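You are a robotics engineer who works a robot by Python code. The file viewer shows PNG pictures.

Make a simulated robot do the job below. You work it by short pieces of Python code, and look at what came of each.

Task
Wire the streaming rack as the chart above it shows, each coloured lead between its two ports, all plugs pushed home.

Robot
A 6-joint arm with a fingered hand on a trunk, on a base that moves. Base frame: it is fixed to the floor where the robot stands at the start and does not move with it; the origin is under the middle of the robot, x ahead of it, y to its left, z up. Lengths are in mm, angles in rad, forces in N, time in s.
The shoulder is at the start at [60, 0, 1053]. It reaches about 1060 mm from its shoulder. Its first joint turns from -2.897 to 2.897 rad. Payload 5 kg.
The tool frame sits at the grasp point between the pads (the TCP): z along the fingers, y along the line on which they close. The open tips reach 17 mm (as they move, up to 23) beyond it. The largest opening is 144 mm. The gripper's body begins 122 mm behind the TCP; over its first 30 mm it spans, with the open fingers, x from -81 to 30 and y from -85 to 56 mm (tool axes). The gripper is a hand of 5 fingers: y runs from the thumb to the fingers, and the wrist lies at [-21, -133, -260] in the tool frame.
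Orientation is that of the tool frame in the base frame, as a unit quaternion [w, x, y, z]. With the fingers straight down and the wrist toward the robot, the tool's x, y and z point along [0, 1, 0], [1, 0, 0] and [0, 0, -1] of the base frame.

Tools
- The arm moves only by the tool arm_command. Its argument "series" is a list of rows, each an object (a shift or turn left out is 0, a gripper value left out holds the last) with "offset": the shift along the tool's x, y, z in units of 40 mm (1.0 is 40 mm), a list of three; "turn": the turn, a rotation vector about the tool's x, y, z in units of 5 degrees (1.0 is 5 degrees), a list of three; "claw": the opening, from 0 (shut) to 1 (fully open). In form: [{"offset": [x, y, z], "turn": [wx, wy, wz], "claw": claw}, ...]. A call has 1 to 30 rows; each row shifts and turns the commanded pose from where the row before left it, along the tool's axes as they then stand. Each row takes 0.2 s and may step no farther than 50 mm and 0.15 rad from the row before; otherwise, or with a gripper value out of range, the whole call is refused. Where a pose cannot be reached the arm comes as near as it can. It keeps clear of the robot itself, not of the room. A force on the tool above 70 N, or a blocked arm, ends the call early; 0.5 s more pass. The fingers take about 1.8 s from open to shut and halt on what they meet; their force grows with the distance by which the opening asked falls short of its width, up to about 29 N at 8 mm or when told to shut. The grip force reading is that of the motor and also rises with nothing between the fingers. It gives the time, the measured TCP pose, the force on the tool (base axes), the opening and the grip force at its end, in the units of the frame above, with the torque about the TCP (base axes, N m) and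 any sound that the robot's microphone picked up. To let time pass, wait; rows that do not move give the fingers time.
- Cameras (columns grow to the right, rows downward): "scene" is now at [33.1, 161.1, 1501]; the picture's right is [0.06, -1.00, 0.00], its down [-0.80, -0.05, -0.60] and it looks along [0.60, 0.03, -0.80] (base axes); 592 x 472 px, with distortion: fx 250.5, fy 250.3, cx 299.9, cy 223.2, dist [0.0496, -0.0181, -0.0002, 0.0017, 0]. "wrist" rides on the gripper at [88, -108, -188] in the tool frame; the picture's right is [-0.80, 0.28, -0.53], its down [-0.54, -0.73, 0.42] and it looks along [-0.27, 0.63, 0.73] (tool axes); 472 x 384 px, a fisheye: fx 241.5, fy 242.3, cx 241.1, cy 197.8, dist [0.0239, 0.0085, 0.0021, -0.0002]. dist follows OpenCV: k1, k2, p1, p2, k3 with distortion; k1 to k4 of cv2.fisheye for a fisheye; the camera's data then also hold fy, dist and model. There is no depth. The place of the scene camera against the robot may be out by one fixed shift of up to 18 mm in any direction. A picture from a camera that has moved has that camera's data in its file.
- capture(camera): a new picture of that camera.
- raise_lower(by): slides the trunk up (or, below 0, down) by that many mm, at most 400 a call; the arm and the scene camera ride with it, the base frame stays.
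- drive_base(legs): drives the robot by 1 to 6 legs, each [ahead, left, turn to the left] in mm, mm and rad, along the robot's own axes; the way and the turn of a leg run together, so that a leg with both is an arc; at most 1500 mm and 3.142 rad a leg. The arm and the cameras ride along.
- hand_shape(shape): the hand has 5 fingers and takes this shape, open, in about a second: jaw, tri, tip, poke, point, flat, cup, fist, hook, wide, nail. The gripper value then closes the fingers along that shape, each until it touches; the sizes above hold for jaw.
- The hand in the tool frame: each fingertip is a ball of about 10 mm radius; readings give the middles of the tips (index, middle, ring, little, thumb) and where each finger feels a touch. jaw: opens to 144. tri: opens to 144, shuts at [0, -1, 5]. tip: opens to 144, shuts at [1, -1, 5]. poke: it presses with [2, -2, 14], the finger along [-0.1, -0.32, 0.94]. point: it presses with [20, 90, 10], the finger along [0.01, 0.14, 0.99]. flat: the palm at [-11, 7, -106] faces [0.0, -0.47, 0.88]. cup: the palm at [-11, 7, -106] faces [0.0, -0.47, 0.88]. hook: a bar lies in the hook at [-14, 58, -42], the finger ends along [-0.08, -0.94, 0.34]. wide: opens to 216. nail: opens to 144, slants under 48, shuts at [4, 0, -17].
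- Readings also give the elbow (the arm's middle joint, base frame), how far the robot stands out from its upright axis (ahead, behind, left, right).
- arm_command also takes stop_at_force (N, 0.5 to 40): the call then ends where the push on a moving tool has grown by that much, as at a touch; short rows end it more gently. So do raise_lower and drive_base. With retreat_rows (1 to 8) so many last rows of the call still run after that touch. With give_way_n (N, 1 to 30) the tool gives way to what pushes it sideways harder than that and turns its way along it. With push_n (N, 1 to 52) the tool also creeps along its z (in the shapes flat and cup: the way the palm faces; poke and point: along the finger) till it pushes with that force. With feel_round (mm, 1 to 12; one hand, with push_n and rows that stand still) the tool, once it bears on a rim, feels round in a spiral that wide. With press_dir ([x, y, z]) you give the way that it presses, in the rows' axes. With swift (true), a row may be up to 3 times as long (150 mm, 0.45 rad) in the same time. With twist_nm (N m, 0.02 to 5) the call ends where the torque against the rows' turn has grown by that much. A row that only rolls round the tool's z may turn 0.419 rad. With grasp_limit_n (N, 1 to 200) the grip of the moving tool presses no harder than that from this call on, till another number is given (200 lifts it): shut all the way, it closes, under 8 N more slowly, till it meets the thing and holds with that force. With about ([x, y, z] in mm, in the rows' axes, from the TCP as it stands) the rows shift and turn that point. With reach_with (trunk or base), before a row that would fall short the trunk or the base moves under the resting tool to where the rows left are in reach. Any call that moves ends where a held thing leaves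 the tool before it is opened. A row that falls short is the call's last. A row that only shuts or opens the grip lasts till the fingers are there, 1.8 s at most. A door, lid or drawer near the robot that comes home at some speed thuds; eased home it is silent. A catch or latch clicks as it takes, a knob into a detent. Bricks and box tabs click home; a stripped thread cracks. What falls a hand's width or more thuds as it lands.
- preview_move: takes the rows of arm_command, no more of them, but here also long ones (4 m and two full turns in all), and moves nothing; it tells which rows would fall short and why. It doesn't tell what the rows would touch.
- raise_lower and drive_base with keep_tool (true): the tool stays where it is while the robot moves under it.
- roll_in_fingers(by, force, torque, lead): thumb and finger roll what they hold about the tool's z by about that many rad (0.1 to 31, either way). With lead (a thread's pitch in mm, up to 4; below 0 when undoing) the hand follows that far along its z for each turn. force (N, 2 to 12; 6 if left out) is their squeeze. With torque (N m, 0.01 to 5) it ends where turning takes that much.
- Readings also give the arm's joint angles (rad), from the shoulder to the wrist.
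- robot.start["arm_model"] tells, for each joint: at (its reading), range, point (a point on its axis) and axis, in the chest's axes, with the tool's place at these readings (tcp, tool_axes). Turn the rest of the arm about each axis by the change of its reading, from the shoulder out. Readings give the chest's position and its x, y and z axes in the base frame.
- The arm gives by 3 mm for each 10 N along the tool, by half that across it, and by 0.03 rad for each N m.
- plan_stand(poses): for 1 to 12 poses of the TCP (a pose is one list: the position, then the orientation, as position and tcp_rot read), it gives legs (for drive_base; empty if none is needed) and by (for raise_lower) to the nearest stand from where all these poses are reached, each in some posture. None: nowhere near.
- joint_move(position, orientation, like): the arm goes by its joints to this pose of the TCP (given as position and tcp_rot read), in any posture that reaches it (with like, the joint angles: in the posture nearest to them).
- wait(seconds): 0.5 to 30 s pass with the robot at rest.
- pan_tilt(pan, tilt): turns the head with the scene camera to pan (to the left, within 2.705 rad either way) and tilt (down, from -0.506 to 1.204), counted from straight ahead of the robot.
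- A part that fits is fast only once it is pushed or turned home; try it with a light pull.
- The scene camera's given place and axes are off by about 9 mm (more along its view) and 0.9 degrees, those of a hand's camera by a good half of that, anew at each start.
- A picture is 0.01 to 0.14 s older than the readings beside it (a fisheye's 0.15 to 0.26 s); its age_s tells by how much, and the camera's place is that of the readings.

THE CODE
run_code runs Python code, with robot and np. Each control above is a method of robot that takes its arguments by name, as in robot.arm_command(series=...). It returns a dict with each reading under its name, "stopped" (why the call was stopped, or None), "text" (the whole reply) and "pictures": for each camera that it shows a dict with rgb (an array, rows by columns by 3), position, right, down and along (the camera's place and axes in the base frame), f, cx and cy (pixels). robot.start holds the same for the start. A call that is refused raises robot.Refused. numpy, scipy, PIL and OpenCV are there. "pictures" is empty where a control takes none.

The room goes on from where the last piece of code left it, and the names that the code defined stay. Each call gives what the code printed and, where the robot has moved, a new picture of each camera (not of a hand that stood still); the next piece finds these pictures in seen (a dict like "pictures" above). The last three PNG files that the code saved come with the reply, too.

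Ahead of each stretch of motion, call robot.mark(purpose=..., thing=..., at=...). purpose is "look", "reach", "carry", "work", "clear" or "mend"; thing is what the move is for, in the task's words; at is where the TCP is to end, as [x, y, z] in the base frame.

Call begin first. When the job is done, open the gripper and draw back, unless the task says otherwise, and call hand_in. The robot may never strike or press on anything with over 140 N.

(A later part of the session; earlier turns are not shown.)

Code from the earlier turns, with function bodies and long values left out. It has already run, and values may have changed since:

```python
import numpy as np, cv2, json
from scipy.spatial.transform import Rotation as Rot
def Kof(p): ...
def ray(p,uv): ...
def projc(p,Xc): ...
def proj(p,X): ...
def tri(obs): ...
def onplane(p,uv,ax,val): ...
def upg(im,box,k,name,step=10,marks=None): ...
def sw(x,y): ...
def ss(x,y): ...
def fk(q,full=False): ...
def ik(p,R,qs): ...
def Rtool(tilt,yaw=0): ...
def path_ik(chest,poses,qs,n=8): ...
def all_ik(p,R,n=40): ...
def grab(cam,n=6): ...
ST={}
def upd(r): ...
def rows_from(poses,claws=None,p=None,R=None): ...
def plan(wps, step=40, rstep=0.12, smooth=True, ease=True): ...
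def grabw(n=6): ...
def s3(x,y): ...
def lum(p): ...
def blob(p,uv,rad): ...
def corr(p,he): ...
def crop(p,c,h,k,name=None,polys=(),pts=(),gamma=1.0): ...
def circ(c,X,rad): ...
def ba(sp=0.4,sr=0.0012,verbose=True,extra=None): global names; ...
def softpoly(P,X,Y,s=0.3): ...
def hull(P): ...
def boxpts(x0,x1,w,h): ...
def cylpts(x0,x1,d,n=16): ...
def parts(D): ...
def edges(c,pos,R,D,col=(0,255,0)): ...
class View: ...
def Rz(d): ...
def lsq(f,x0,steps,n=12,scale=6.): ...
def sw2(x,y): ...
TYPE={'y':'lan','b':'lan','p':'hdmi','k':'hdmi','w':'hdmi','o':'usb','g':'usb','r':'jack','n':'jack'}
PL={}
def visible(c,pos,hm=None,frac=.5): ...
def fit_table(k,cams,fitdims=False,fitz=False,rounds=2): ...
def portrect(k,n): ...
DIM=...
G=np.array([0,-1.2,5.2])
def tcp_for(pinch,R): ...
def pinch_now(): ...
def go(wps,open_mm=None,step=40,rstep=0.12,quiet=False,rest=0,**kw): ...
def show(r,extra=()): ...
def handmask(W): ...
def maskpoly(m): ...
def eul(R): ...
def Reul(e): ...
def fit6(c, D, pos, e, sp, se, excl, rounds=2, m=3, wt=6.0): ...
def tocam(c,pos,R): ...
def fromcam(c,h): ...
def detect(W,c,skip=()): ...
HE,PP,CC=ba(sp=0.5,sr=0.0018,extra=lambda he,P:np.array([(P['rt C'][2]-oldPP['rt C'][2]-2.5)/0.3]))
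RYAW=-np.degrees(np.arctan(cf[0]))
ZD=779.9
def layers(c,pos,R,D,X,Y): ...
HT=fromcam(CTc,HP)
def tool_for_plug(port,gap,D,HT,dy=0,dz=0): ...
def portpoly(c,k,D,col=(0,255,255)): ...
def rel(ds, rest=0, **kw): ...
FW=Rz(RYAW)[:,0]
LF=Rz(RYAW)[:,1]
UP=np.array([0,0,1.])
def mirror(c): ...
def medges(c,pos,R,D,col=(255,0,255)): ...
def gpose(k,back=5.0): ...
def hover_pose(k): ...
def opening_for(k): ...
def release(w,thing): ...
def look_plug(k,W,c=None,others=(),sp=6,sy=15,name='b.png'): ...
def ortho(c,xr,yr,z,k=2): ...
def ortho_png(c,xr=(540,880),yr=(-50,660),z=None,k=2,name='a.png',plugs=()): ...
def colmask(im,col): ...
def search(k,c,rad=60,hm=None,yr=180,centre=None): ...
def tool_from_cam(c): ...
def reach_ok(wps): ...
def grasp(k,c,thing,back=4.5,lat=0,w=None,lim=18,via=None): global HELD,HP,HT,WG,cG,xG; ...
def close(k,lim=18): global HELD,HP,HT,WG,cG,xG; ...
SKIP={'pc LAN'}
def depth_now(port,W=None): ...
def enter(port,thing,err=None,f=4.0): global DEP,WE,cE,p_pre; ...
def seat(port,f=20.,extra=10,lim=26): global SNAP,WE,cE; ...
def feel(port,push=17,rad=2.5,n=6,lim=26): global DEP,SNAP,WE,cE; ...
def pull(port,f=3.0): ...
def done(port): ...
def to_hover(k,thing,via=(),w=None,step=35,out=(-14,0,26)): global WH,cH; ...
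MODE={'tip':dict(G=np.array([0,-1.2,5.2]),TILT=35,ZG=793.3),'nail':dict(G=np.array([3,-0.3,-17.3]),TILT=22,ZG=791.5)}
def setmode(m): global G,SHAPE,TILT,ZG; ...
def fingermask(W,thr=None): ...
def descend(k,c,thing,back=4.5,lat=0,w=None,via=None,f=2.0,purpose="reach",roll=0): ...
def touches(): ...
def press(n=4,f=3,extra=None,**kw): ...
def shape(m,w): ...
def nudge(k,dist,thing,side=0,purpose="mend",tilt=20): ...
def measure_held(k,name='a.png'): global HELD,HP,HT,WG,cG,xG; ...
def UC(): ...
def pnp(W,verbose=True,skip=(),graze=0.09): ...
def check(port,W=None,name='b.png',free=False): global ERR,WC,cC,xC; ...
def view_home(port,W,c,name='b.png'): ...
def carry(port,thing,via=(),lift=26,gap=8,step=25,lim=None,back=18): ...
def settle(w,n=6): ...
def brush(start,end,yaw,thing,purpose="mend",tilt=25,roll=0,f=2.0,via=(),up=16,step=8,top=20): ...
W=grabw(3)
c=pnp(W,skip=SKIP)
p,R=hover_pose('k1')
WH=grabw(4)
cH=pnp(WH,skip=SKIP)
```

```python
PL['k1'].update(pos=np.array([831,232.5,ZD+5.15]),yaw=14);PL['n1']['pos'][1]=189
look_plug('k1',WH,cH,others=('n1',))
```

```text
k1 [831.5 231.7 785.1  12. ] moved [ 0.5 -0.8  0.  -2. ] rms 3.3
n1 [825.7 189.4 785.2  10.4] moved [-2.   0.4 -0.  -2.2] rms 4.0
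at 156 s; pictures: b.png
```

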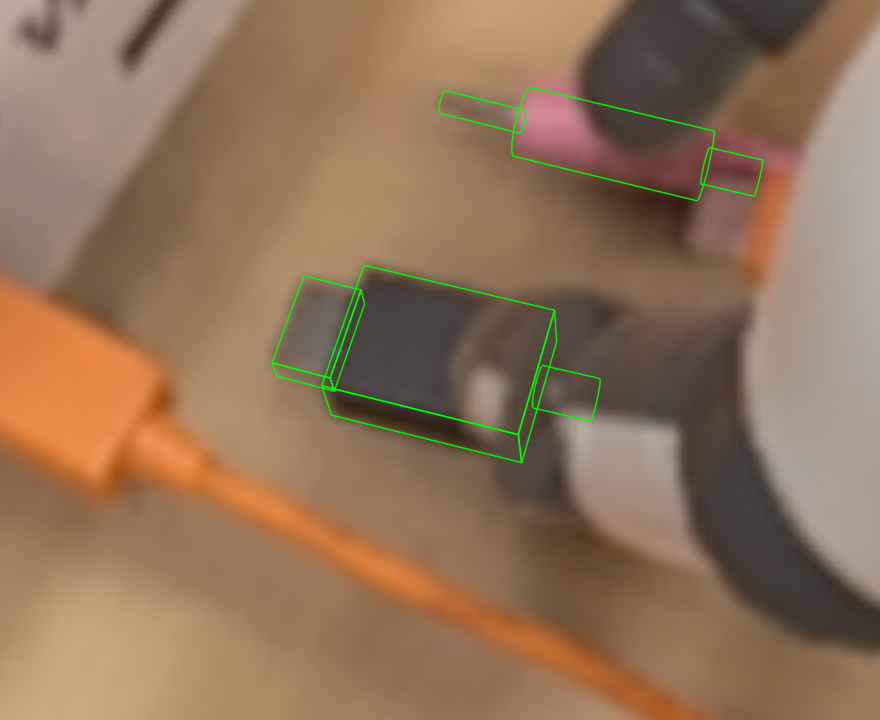

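```python
r=descend('k1',cH,"black lead's dropped plug",back=4,f=2.5,purpose="mend");touches()
if pinch_now()[2]<796.5:
    r=press(5,f=3,extra={'claw':0.0},grasp_limit_n=6);touches()
    R=Rtool(27,5);e=np.array([751,236,794.])
    robot.mark(purpose="mend", thing="black plug, set on open desk", at=tcp_for(e,R).round().tolist())
    go([(ST['p']+[-8,1,6],ST['R'].copy()),(tcp_for(e+[8,0,6],R),R),(tcp_for(e,R),R)],step=14,rest=1)
    W=grabw(3);crop(W,(230,255),(60,50),7,'b.png',gamma=.7);
```

```text
ik err 0.0 margins [2.75 1.74 0.44 1.29 2.16 0.36] end [-0.11  0.27  0.    2.13 -1.57  0.7   2.65]
t 158.5 pinch [827.1 229.8 793.6] tilt 31.7 yaw 11.8 roll 0.0 F [0.4, -1.7, 1.1] open 21.7 gf 0.1 tips [0.6, 20.1, 6.6] [0.2, -21.9, 4.9] stop stopped in row 10: the force on the tool changed by as much as was asked; the commanded pose now lies on the row's line, as far along as the tool got
    stopped in row 10: the force on the tool changed by as much as was asked; the commanded pose now lies on the row's line, as far along as the tool got
aim [827.6 230.9 793.3]
t 160.5 pinch [827.  229.9 793.4] tilt 31.8 yaw 12.1 roll -0.0 F [0.1, -0.7, 1.4] open 14.5 gf 5.8 tips [0.6, 17.2, 6.4] [0.6, -19.0, 4.3] stop None
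    mean force: [0.15, -0.5, 2.41]
    torque: [0.01, -0.01, 0.01]
    touch: [[-0.3, 9.3, 7.5], -, -, -, [-2.3, -10.9, 7.7]]
   index [830.2 219.9 791.3]
   thumb [824.4 239.3 790. ]
t 162.3 pinch [750.8 235.5 794.5] tilt 27.4 yaw 4.9 roll 0.3 F [1.5, 0.6, 2.1] open 14.3 gf 5.7 tips [0.6, 17.2, 6.4] [0.6, -19.0, 4.3] stop None
    touch: [[0.3, 9.5, 6.7], -, -, -, [-1.4, -10.7, 6.8]]
at 162 s; pictures: scene, wrist, b.png
```

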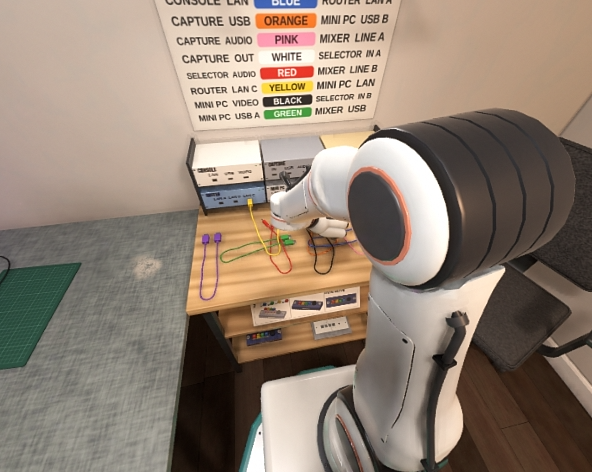

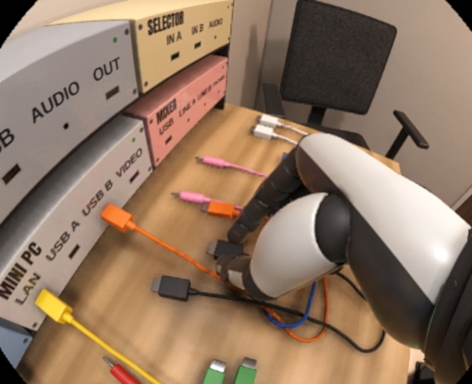

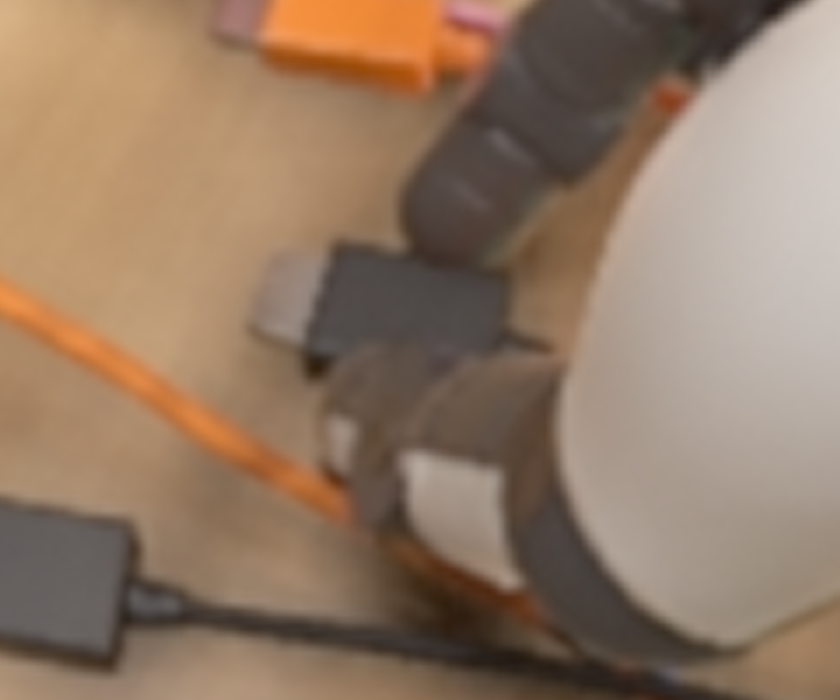

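```python
pc=pinch_now();PL['k1'].update(pos=np.r_[(pc+Rz(5)@[4,0,0])[:2],ZD+5.15],yaw=6)
robot.mark(purpose="mend", thing="black plug, new grip with the nails", at=[730,234,815])
r=upd(robot.arm_command(series=[{'claw':22/144}]))
go([(ST['p']+[-2,0,14],ST['R'].copy()),(ST['p']+[-14,0,34],Rtool(24,5))],step=20,quiet=True)
r=upd(robot.hand_shape(shape='nail'));setmode('nail');MODE['nail']['TILT']=25;setmode('nail')
r=upd(robot.arm_command(series=[{'claw':27/144}]));show(r)
to_hover('k1',"black lead's plug",out=None,step=20)
look_plug('k1',WH,cH,others=('k2',))
```

```text
t 168.7 pinch [730.6 235.3 849.1] tilt 23.8 yaw 5.1 roll -0.1 F [-0.2, 0.4, 0.1] open 27.2 gf 0.0 tips [3.2, 23.8, -15.2] [2.8, -24.8, -18.5] stop None
    mean force: [-0.1, -0.12, 0.01]
ik err 0.0 margins [2.67 1.59 0.3  1.48 1.97 0.55] end [-0.19  0.12  0.    2.27 -1.38  0.89  2.46]
t 170.1 pinch [728.7 233.3 815.7] tilt 25.1 yaw 5.9 roll -0.2 F [-0.1, 0.4, -0.7] open 27.7 gf 0.1 tips [3.2, 23.8, -15.2] [2.8, -24.8, -18.5] stop None
    mean force: [0.27, 0.04, 0.41]
pnp n 10 shift px [ 0.84 -0.28] d [-1.3 -0.7  1.4] [-0.9 -1.6  1. ] rms 0.05
k1 [749.9 237.6 785.1   3.7] moved [-4.8  1.8  0.  -2.3] rms 9.1
k2 [788.6 293.3 785.   14.3] moved [-4.7 -1.  -0.   2.4] rms 4.8
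at 170 s; pictures: scene, wrist, b.png
```

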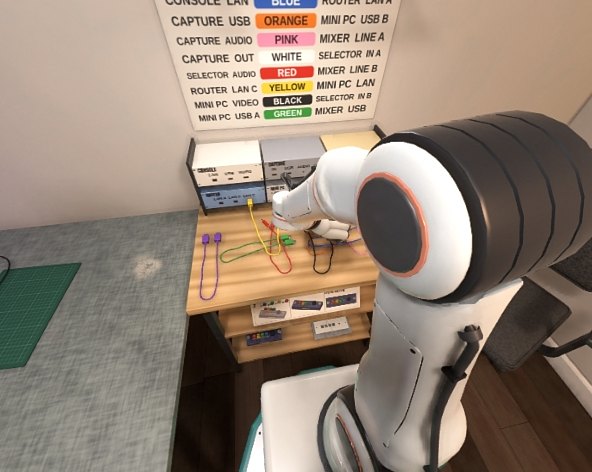

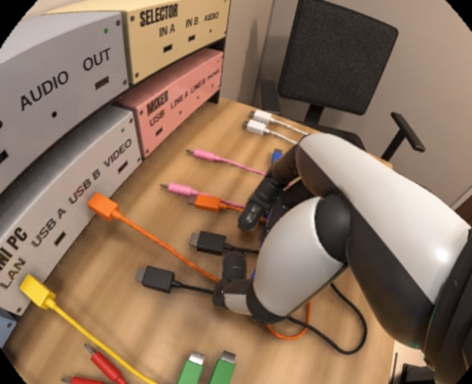

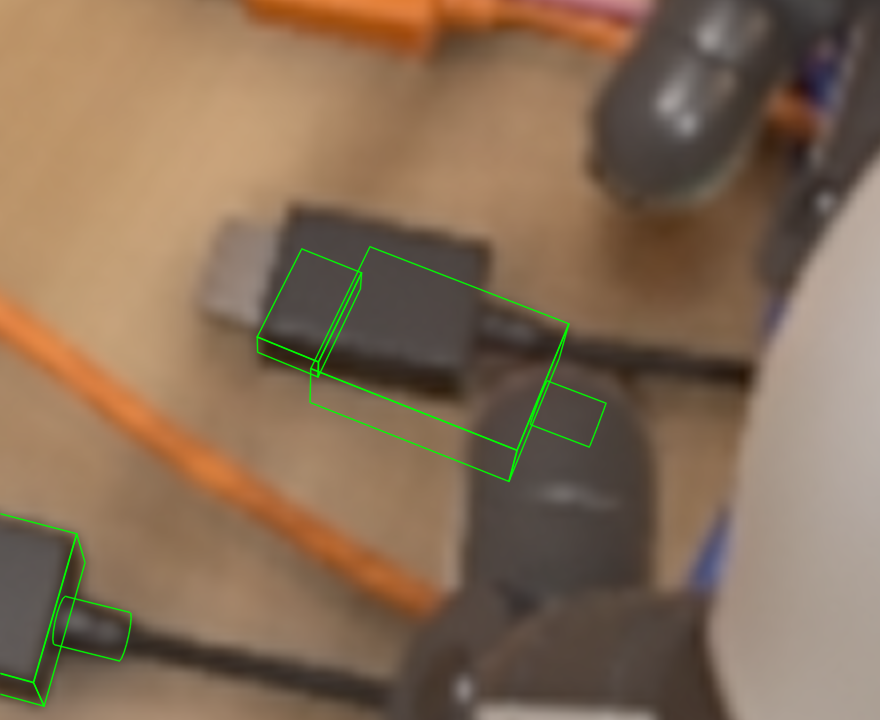

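```python
def locate(k,W,c,rad=20,yr=30,name='b.png',do_search=True):
    hm=handmask(W);D=DIM[TYPE[k[0]]]
    if do_search: search(k,c,rad,hm,yr)
    p0=PL[k]['pos'].copy();y0=PL[k]['yaw'];p0[2]=ZD+D['H']/2
    v=View(c,p0,Rz(y0),D,hm,m=8);cands=[]
    for da in (-7,-3.5,0,3.5,7):
        for dl in (-3,0,3):
            for dy in (-7,0,7):
                p=p0+Rz(y0)@[da,dl,0];cands.append((np.sqrt(np.mean(v.res(p,Rz(y0+dy),D)**2)),p,y0+dy))
    cands.sort(key=lambda a:a[0]);PL[k]['pos'],PL[k]['yaw']=cands[0][1],cands[0][2]
    look_plug(k,W,c,name=name)
PL['k1'].update(pos=np.array([761,233,ZD+5.15]),yaw=12);locate('k1',WH,cH)
```

```text
search k1 score 0.71 [762. 233.  10.]
k1 [760.8 233.8 785.   15. ] moved [-1.2  0.8 -0.  -2. ] rms 4.3
at 170 s; pictures: b.png
```

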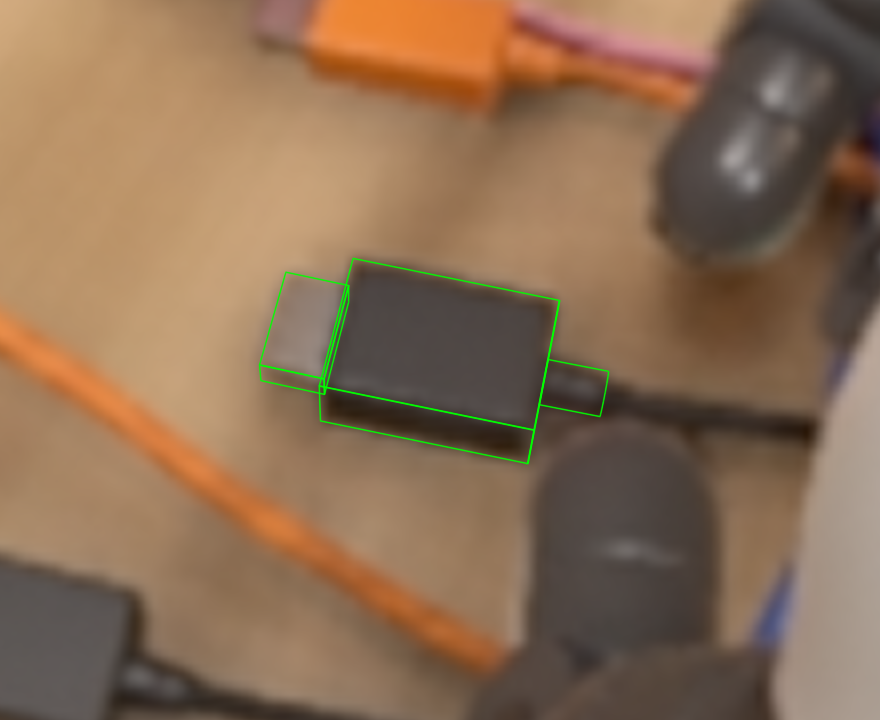

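```python
def nailgrasp(k,c,thing,back=5.5,lat=0,w=None,zmax=794.5,purpose="reach",lim=6,roll=0,via=None):
    r=descend(k,c,thing,back=back,lat=lat,w=w,f=2.5,purpose=purpose,roll=roll,via=via);touches()
    if pinch_now()[2]>zmax:
        r=press(4,f=3.5);touches()
        if pinch_now()[2]>zmax:
            W=grabw(3);crop(W,UC(),(60,55),7,'a.png',gamma=.6);print('STOPPED HIGH');return False
    r=press(6,f=3.5,extra={'claw':0.0},grasp_limit_n=lim);touches()
    measure_held(k);return True
nailgrasp('k1',cH,"black lead's plug",back=6)
```

```text
ik err 0.0 margins [2.69 1.6  0.3  1.36 2.03 0.48] end [-0.13  0.19  0.    2.27 -1.51  0.71  2.52]
t 172.8 pinch [755.3 231.9 792.5] tilt 24.8 yaw 15.0 roll 0.2 F [1.6, 0.1, 1.4] open 27.0 gf 0.1 tips [3.2, 23.8, -15.2] [3.0, -25.0, -16.7] stop stopped in row 9: the force on the tool changed by as much as was asked; the commanded pose now lies on the row's line, as far along as the tool got
    stopped in row 9: the force on the tool changed by as much as was asked; the commanded pose now lies on the row's line, as far along as the tool got
aim [755.  232.3 791.5]
t 175.5 pinch [755.1 231.9 791.1] tilt 24.8 yaw 14.9 roll 0.2 F [1.0, 0.6, 3.4] open 15.2 gf 5.7 tips [3.6, 17.7, -15.8] [3.6, -20.0, -17.9] stop None
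    mean force: [0.11, 0.31, 3.72]
    torque: [0.08, 0.03, 0.0]
    touch: [[3.5, 8.9, -16.7], -, -, -, [2.7, -12.0, -14.9]]
   index [758.2 223.2 790.8]
   thumb [752.8 243.4 788.7]
pnp n 9 shift px [0.25 1.72] d [-0.2 -1.3 -0.9] [ 0.1 -0.2  1. ] rms 0.06
held [764.  235.3 785.1  14.3  -0.    0. ] rms 4.6 in tool [ 8.3 -1.  -7.2] yaw vs hand -0.7
at 176 s; pictures: scene, wrist, a.png
```

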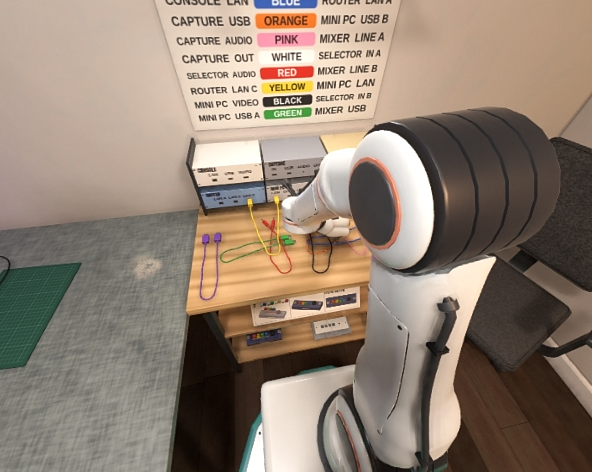

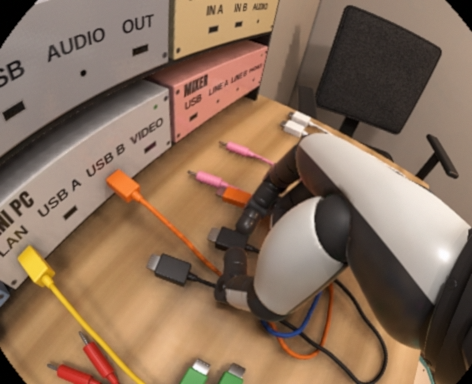

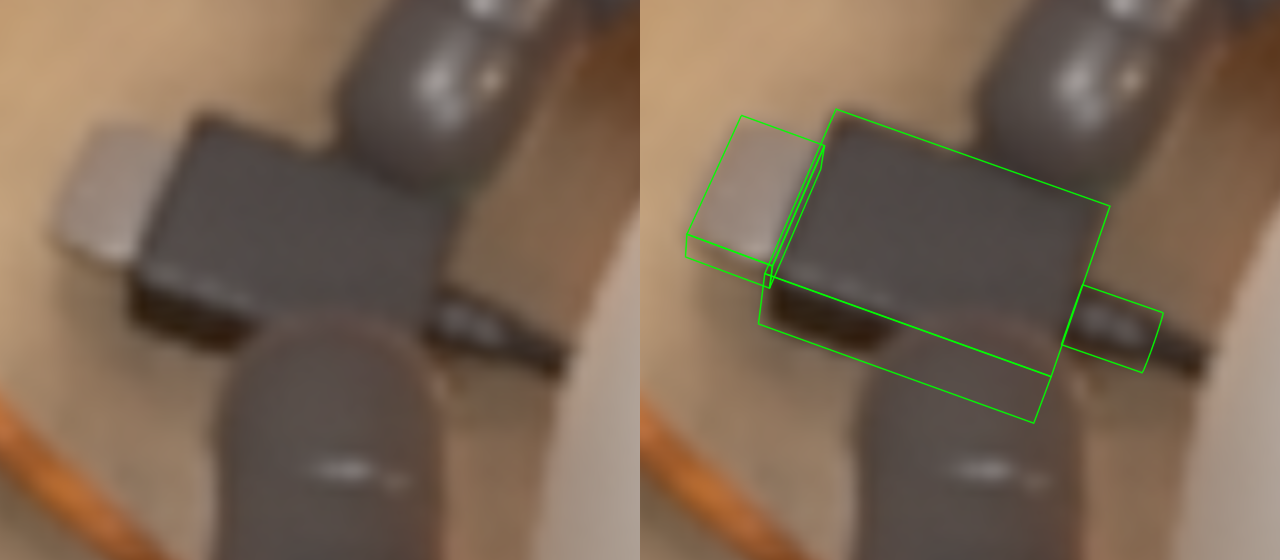

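```python
p,R=tool_for_plug('pc VID',8,DIM['hdmi'],HT)
carry('pc VID',"black plug to MINI PC VIDEO",via=[(p+[-42,0,4],R)],lift=24,step=20,lim=10)
```

```text
ik err 0.0 margins [2.7  1.62 0.32 1.43 1.86 0.58] end [-0.15  0.34  0.    1.9  -1.27  1.01  2.25]
t 177.6 pinch [832.  223.3 841. ] tilt 25.1 yaw 1.8 roll 0.2 F [-0.8, 0.2, 0.7] open 13.6 gf 4.5 tips [3.6, 17.7, -15.8] [3.1, -19.7, -18.4] stop None
    mean force: [-0.06, -0.14, 0.07]
    touch: [[3.2, 8.9, -14.8], -, -, -, [2.1, -10.7, -16.0]]
pnp n 7 shift px [0.9  0.77] d [-0.6 -1.2  0.8] [-1.4 -1.  -0.6] rms 0.11
nose rigid [-8.3  0.5  0.2] [0.1 0.2 0.1]  refit [-8.6  2.7  0.2] [ 4.1  0.1 -0.6] rms 5.4
at 178 s; pictures: scene, wrist, b.png
```

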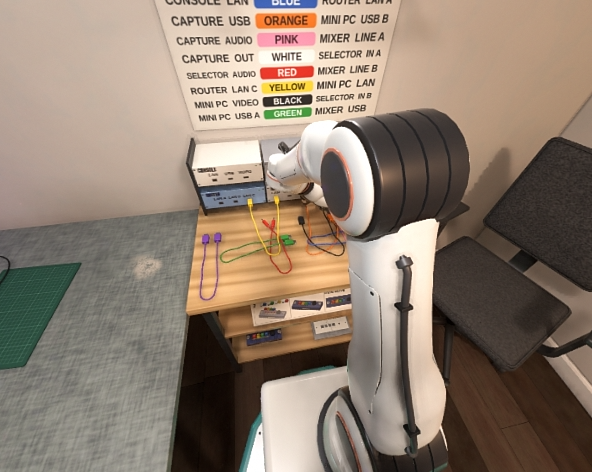

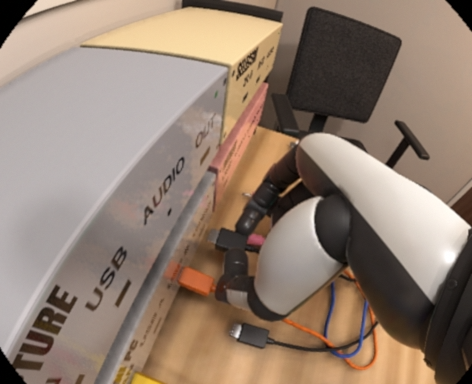

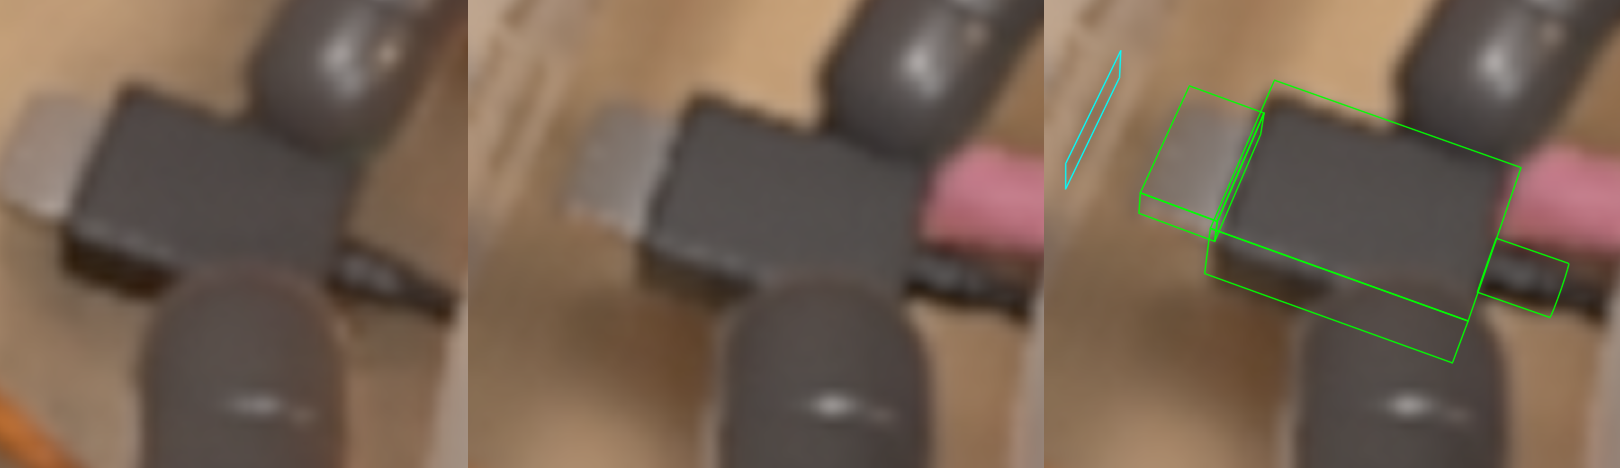

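```python
d=enter('pc VID',"black plug into MINI PC VIDEO",err=np.array([-8.5,1.8,-1.3]),f=3.0)
W_a=WE
feel('pc VID',push=15,lim=16,rad=3)
crop(W_a,UC(),(32,28),8,'a.png',gamma=.7);
```

```text
t 179.6 pinch [840.7 221.6 841.3] tilt 25.1 yaw 1.8 roll 0.2 F [-0.3, -0.3, 0.8] open 14.0 gf 7.2 tips [3.7, 16.6, -15.1] [3.1, -19.7, -18.4] stop stopped in row 7: the force on the tool changed by as much as was asked; the commanded pose now lies on the row's line, as far along as the tool got
    touch: [[3.3, 9.0, -15.2], -, -, -, [1.7, -11.1, -16.1]]
    stopped in row 7: the force on the tool changed by as much as was asked; the commanded pose now lies on the row's line, as far along as the tool got
nose [ 1.7 -0.8  1.8] by readings 0.2
t 186.4 pinch [849.4 221.4 843.7] tilt 33.0 yaw 3.8 roll -1.4 F [-4.6, 0.4, 1.5] open 13.5 gf 15.8 tips [4.6, 16.8, -15.6] [2.4, -19.5, -17.6] stop stopped in row 6: it sank and bears again, or is held from two sides; the commanded pose is now the measured one
    mean force: [-7.48, -0.4, 0.57]
    touch: [[0.2, 8.9, -12.9], -, -, -, [1.4, -10.9, -15.2]]
    the tool went since the first touch: [8.7, 0.5, 3.0]
    stopped in row 6: it sank and bears again, or is held from two sides; the commanded pose is now the measured one
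nose [ 9.7 -0.7  8.7] snap False
at 186 s; pictures: scene, wrist, b.png, a.png
```

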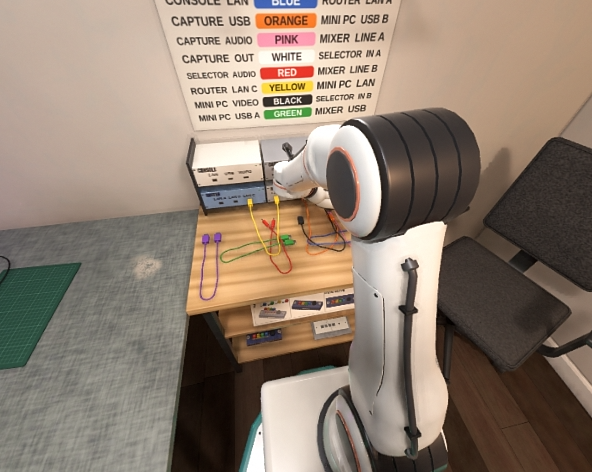

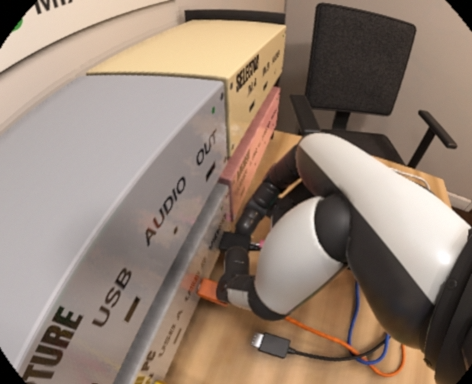

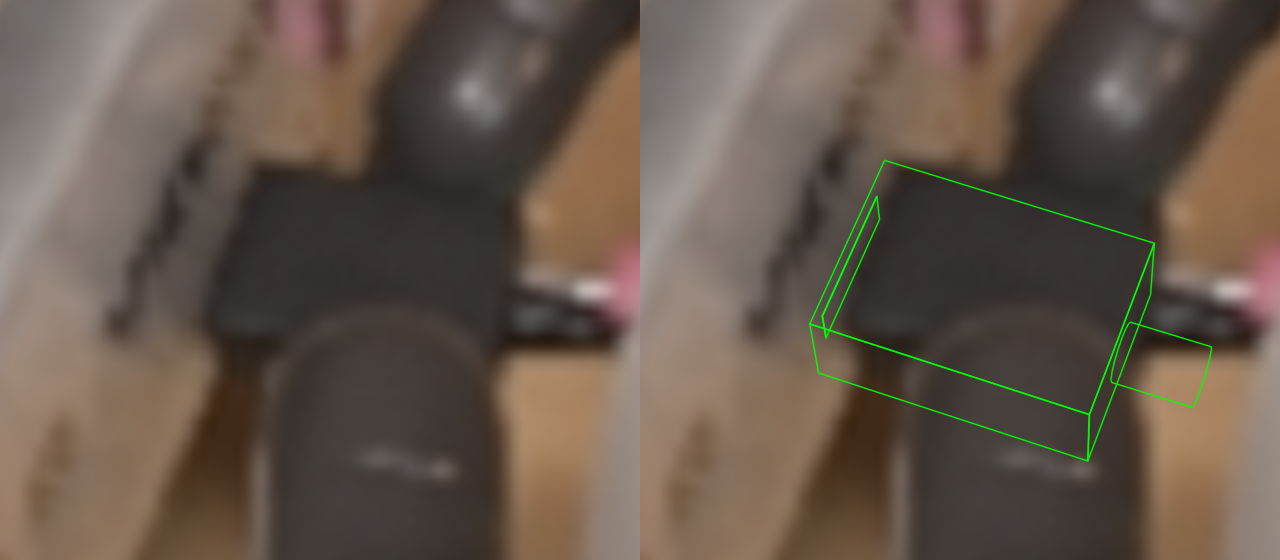

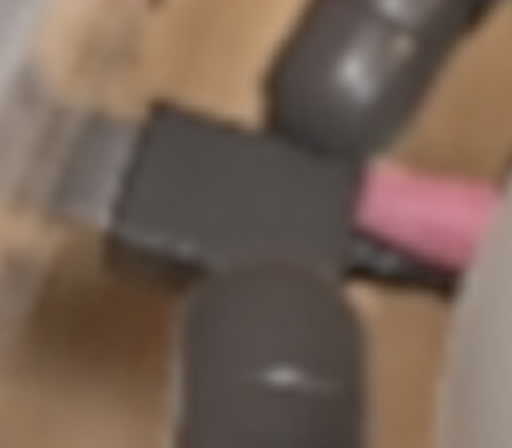

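```python
D=DIM['hdmi'];port='pc VID'
def fit_in_socket(port,W,c,D,x0=(2,0,0)):
    Dn={**D,'l':0.3}
    def pose(x):
        R=Rz(RYAW)@Reul([x[1],x[2],0]);return PP[port]+np.array([0,x[3],x[4]])-R[:,0]*(x[0]+D['L']/2),R
    best=None
    for st in [(2,0,0),(2,7,0),(2,0,-12),(2,4,-7),(4,-4,0)]:
        x=np.r_[st,0,0].astype(float)
        for rd in range(2):
            v=View(c,*pose(x),Dn,handmask(W),m=4)
            x,r,_=lsq(lambda x:np.r_[v.res(*pose(x),Dn),np.repeat(np.r_[x[1:3]/12,x[3:]/0.6]*2.4,25)],x,[.12,.5,.6,.1,.1],8)
        e=np.sqrt(np.mean(r**2));print(x.round(1),e.round(2))
        if best is None or e<best[0]: best=(e,x)
    crop(W,UC(),(32,28),12,'a.png',gamma=.5,polys=edges(c,*pose(best[1]),Dn))
    return best[1]
fit_in_socket(port,WE,cE,D);print(tool_from_cam(cE)[0]+tool_from_cam(cE)[1]@G)
```

```text
[ 4.4 12.9 33.9 -0.9  0.3] 6.18
[ 1.7  7.7  0.2 -0.7 -0.2] 5.35
[ 1.7  5.6 -3.7 -0.7 -0.3] 5.45
[ 1.6  4.5 -5.5 -1.  -0.6] 5.51
[ 4.3 12.3 33.9 -1.2  0.4] 6.33
[850.45058188 221.71351895 844.37738573]
at 186 s; pictures: a.png
```

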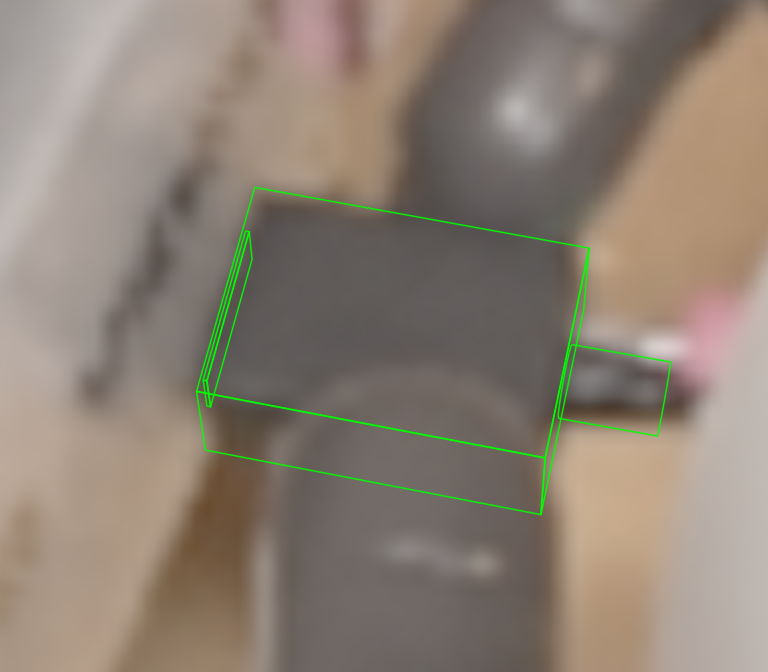

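```python
def about_pinch(dlist,rot=None,**kw):
    p=pinch_now();R=ST['R'].copy();poses=[];n=len(dlist)
    for i,d in enumerate(dlist):
        p=p+d
        if rot is not None and i<len(rot): R=Rot.from_rotvec(np.radians(rot[i])).as_matrix()@R
        poses.append((tcp_for(p,R),R))
    r=upd(robot.arm_command(series=rows_from(poses),**kw));show(r);return r
robot.mark(purpose="work", thing="black plug into MINI PC VIDEO", at=(ST['p']+[2,3,-2]).round().tolist())
s=LF*1.4-UP*1.2
r=about_pinch([s,s]+[FW*1.7]*6,rot=[(0,0,-1.7)]*2,stop_at_force=15,grasp_limit_n=22)
DEP,WE,cE=depth_now(port);view_home(port,WE,cE)
```

```text
t 188.5 pinch [853.4 223.8 841.5] tilt 33.0 yaw 0.3 roll -1.5 F [-5.5, 0.9, 2.6] open 14.0 gf 21.9 tips [4.3, 15.3, -15.9] [2.6, -19.4, -18.1] stop stopped in row 8: the force on the tool changed by as much as was asked; the commanded pose now lies on the row's line, as far along as the tool got
    touch: [[1.3, 9.6, -12.2], -, -, -, [-0.6, -13.8, -12.9]]
    heard: snap
    stopped in row 8: the force on the tool changed by as much as was asked; the commanded pose now lies on the row's line, as far along as the tool got
at 188 s; pictures: scene, wrist, b.png
```

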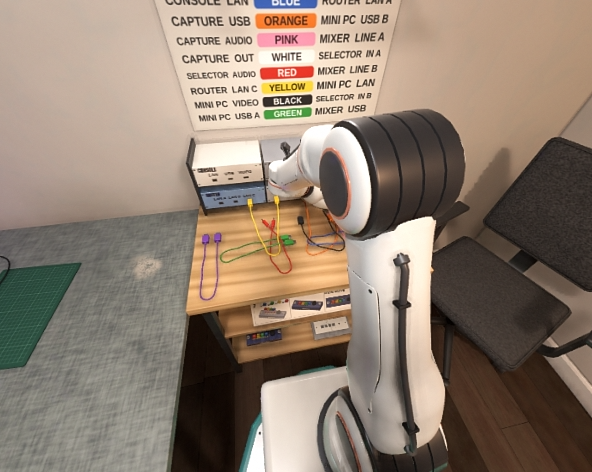

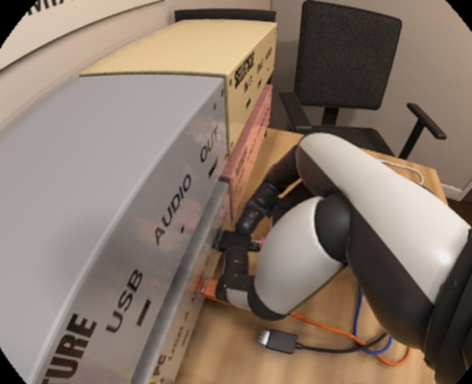

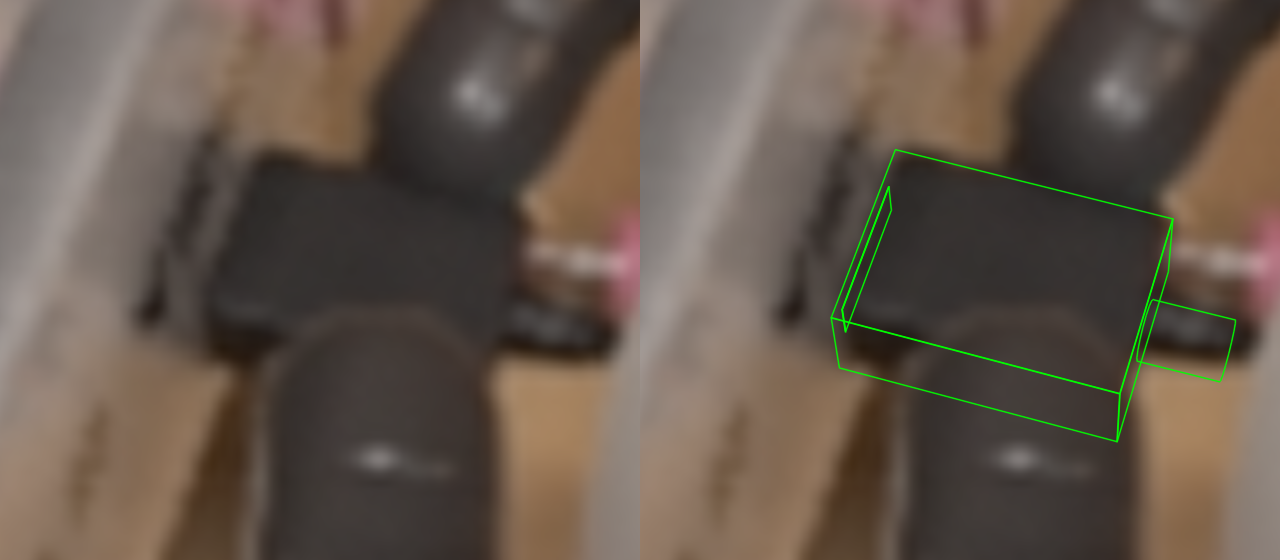

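```python
pull('pc VID');done('pc VID')
release(25,"black plug in MINI PC VIDEO")
robot.mark(purpose="reach", thing="green lead's plug", at=[712,350,850])
go([(ST['p']+[-12,0,26],ST['R'].copy()),(np.array([780,280,880.]),Rtool(25,-10)),(np.array([705,350,858.]),Rtool(20,-40))],step=30,rest=3)
W=grabw(4);c=pnp(W,skip=SKIP);S=grab('scene',4)
def armpts():
    r=ST['r'];ch=np.array(r['chest position']);A=np.array(r['chest axes']).T
    return fk(np.array(r['joint angles']),True)[2]@A.T+ch
pts=armpts();print(pts.round(0));pl=[]
for rad in (40,60): pl.append((circ(S,pts[5],rad),(0,255,0)))
pl.append((circ(S,pts[6],35),(255,0,0)));pl.append((proj(S,pts[3:]),(0,255,255)))
crop(S,proj(S,pts[5]).round(),(90,75),6,'b.png',polys=pl)
ortho_png(c,plugs=list(PL));
```

```text
t 189.4 pinch [851.1 224.2 842.1] tilt 32.9 yaw 0.4 roll -1.3 F [3.4, 0.1, 2.1] open 13.4 gf 22.1 tips [4.3, 15.3, -15.9] [2.6, -19.4, -18.1] stop None
    mean force: [3.46, -0.18, 1.85]
    touch: [[0.8, 8.8, -11.8], -, -, -, [1.7, -11.9, -13.5]]
went back 2.3 of 4.2
t 191.3 pinch [849.6 223.8 842.9] tilt 32.9 yaw 0.3 roll -1.5 F [0.0, -1.4, 1.5] open 23.6 gf 0.2 tips [3.9, 21.1, -15.7] [4.3, -25.7, -18.2] stop None
    mean force: [0.54, -0.4, 1.21]
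    touch: [-, -, -, -, [-3.8, -41.7, -12.4]]
t 194.3 pinch [701.  353.3 873. ] tilt 20.1 yaw -39.8 roll 0.1 F [0.2, -0.3, -0.3] open 26.4 gf 0.0 tips [3.5, 23.2, -15.8] [3.6, -24.0, -18.1] stop None
    mean force: [0.08, 0.33, -0.09]
pnp n 12 shift px [-0.13  1.47] d [-0.1 -0.8  0.7] [ 1.6 -1.4  1.5] rms 0.17
[[ 210.  276.  781.]
 [ 210.  277.  953.]
 [ 248.  295. 1050.]
 [ 368.  356. 1261.]
 [ 488.  415. 1230.]
 [ 705.  524. 1092.]
 [ 692.  479. 1040.]]
at 194 s; pictures: scene, wrist, b.png, a.png
```

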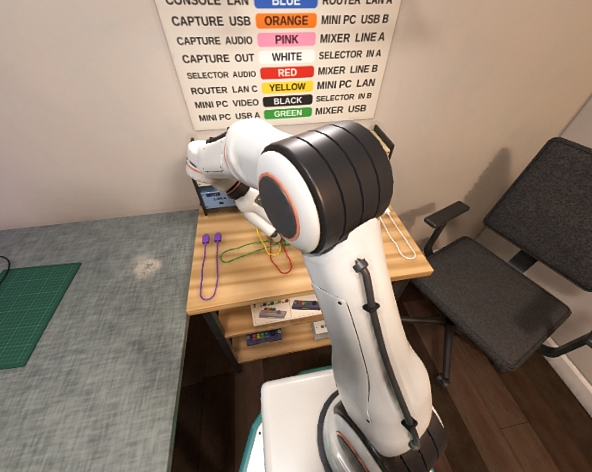

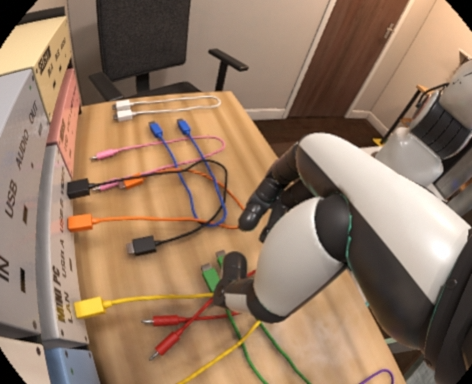

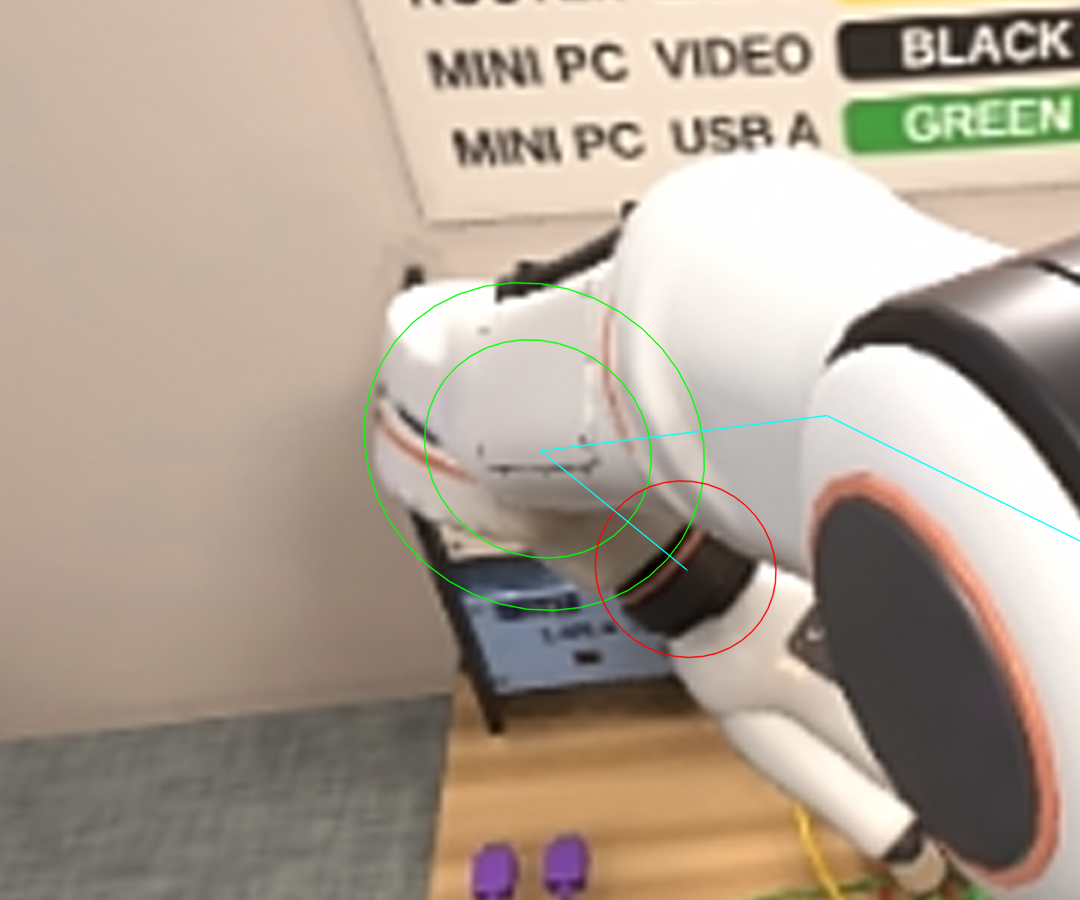

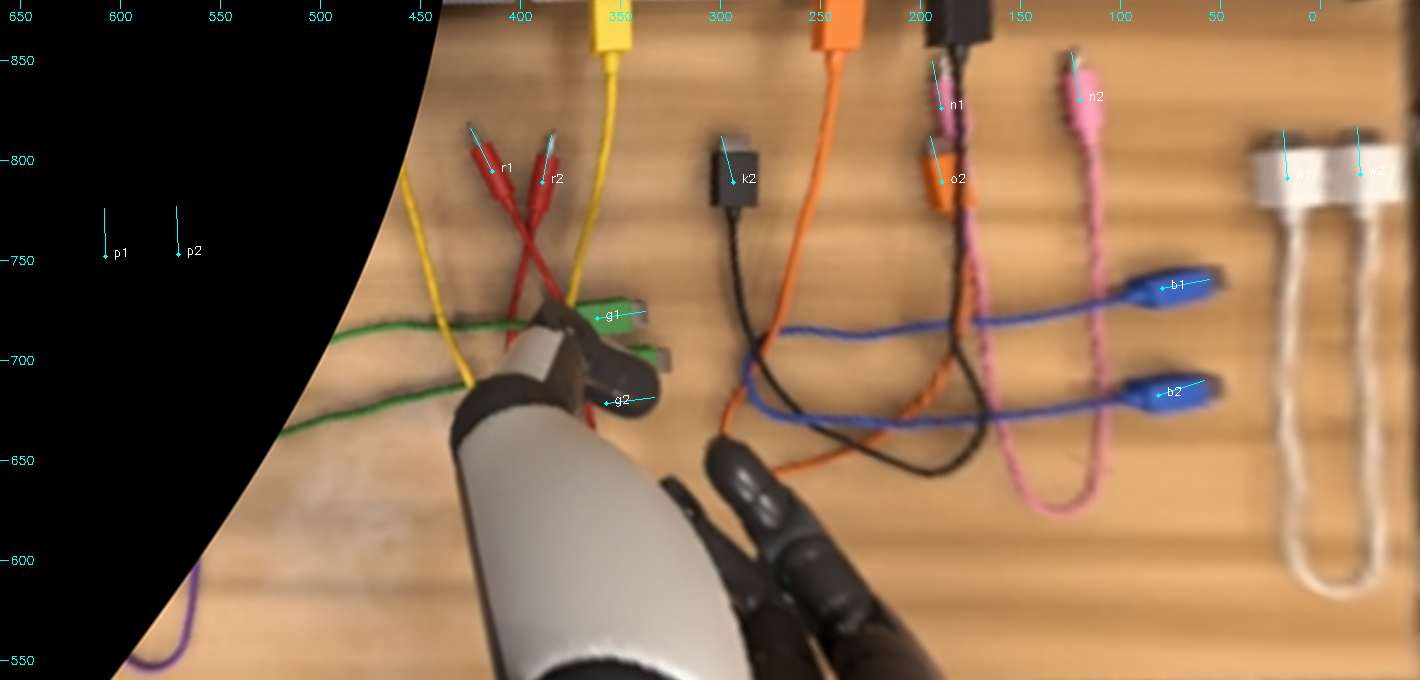

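```python
def fpush(finger,start,end,yaw,thing,w=40,roll=14,tilt=16,purpose="reach",via=(),f=1.5,up=16):
    # push with the end of one slanted finger; start/end: xy of that fingertip's middle
    sg=1 if finger=='index' else -1
    T=np.array([3.5,w/2+10.3,-16.]) if sg>0 else np.array([3,-(w/2+11),-18.2])
    R=Rot.from_rotvec(Rz(yaw)[:,0]*np.radians(sg*roll)).as_matrix()@Rtool(tilt,yaw)
    z=ZD+(9.5 if sg>0 else 11.5);s=np.r_[start,z]-R@T;e=np.r_[end,z]-R@T
    robot.mark(purpose=purpose, thing=thing, at=e.round().tolist())
    wps=list(via)+[(s+[0,0,16],R)]
    if not reach_ok(wps+[(s,R),(e,R)]): raise Exception('reach')
    go(wps,step=25,rest=1,quiet=True,open_mm=w)
    r=go([(s-[0,0,4],R)],step=4,stop_at_force=1.5);touches();print('tip',(ST['p']+ST['R']@T).round(1))
    d=e-s;n=int(np.ceil(np.linalg.norm(d)/6))
    r=rel([d/n+UP*0.3/n]*n,stop_at_force=5);print('tip',(ST['p']+ST['R']@T).round(1))
    if up: go([(ST['p']+[0,0,up]-d/np.linalg.norm(d)*3,ST['R'].copy())],step=16,quiet=True)
fpush('index',(724.5,324),(724,359),-3,"green lead's plugs, parted for the pinch")
PL['g2'].update(pos=np.array([698,347,ZD+4.]),yaw=-72)
to_hover('g2',"green lead's plug",out=(0,0,14),w=23,step=25)
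PL['g2']['yaw']=-85;locate('g2',WH,cH,rad=12,yr=20)
ortho_png(cH,(600,880),(200,560),k=3,plugs=['g2']);
```

```text
ik err 0.0 margins [2.41 1.68 0.53 1.76 1.04 0.65] end [-0.41  0.26  0.    2.01 -0.89  1.11  2.24]
t 197.9 pinch [726.4 354.6 800.6] tilt 16.5 yaw -3.2 roll -14.3 F [1.1, -0.2, 1.9] open 40.1 gf 0.1 tips [2.2, 29.2, -16.0] [2.9, -32.2, -17.1] stop stopped in row 6: the force on the tool changed by as much as was asked; the commanded pose now lies on the row's line, as far along as the tool got
    stopped in row 6: the force on the tool changed by as much as was asked; the commanded pose now lies on the row's line, as far along as the tool got
tip [725.6 325.2 792. ]
t 199.8 pinch [725.2 387.4 800.4] tilt 16.5 yaw -3.2 roll -14.1 F [0.2, -0.2, 0.7] open 40.0 gf 0.0 tips [2.2, 29.2, -16.0] [1.6, -30.2, -18.6] stop None
    touch: [[0.4, 23.8, -8.0], -, -, -, -]
tip [724.4 358.  791.8]
ik err 0.0 margins [2.39 1.39 0.59 1.83 0.7  0.3 ] end [-0.42  0.67  0.    1.44 -1.03  2.16  2.7 ]
t 204.1 pinch [690.5 373.  814.6] tilt 25.0 yaw -72.3 roll 0.0 F [0.2, 0.4, -0.3] open 23.0 gf 0.1 tips [3.5, 22.1, -15.9] [2.7, -22.6, -18.4] stop None
    mean force: [-0.18, 0.23, 0.04]
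pnp: too few
search g2 score 0.47 [698. 359. -73.]
g2 [697.9 362.  783.9 -77.7] moved [ 0.9 -0.4  0.  -4.7] rms 3.5
at 204 s; pictures: scene, wrist, b.png, a.png
```

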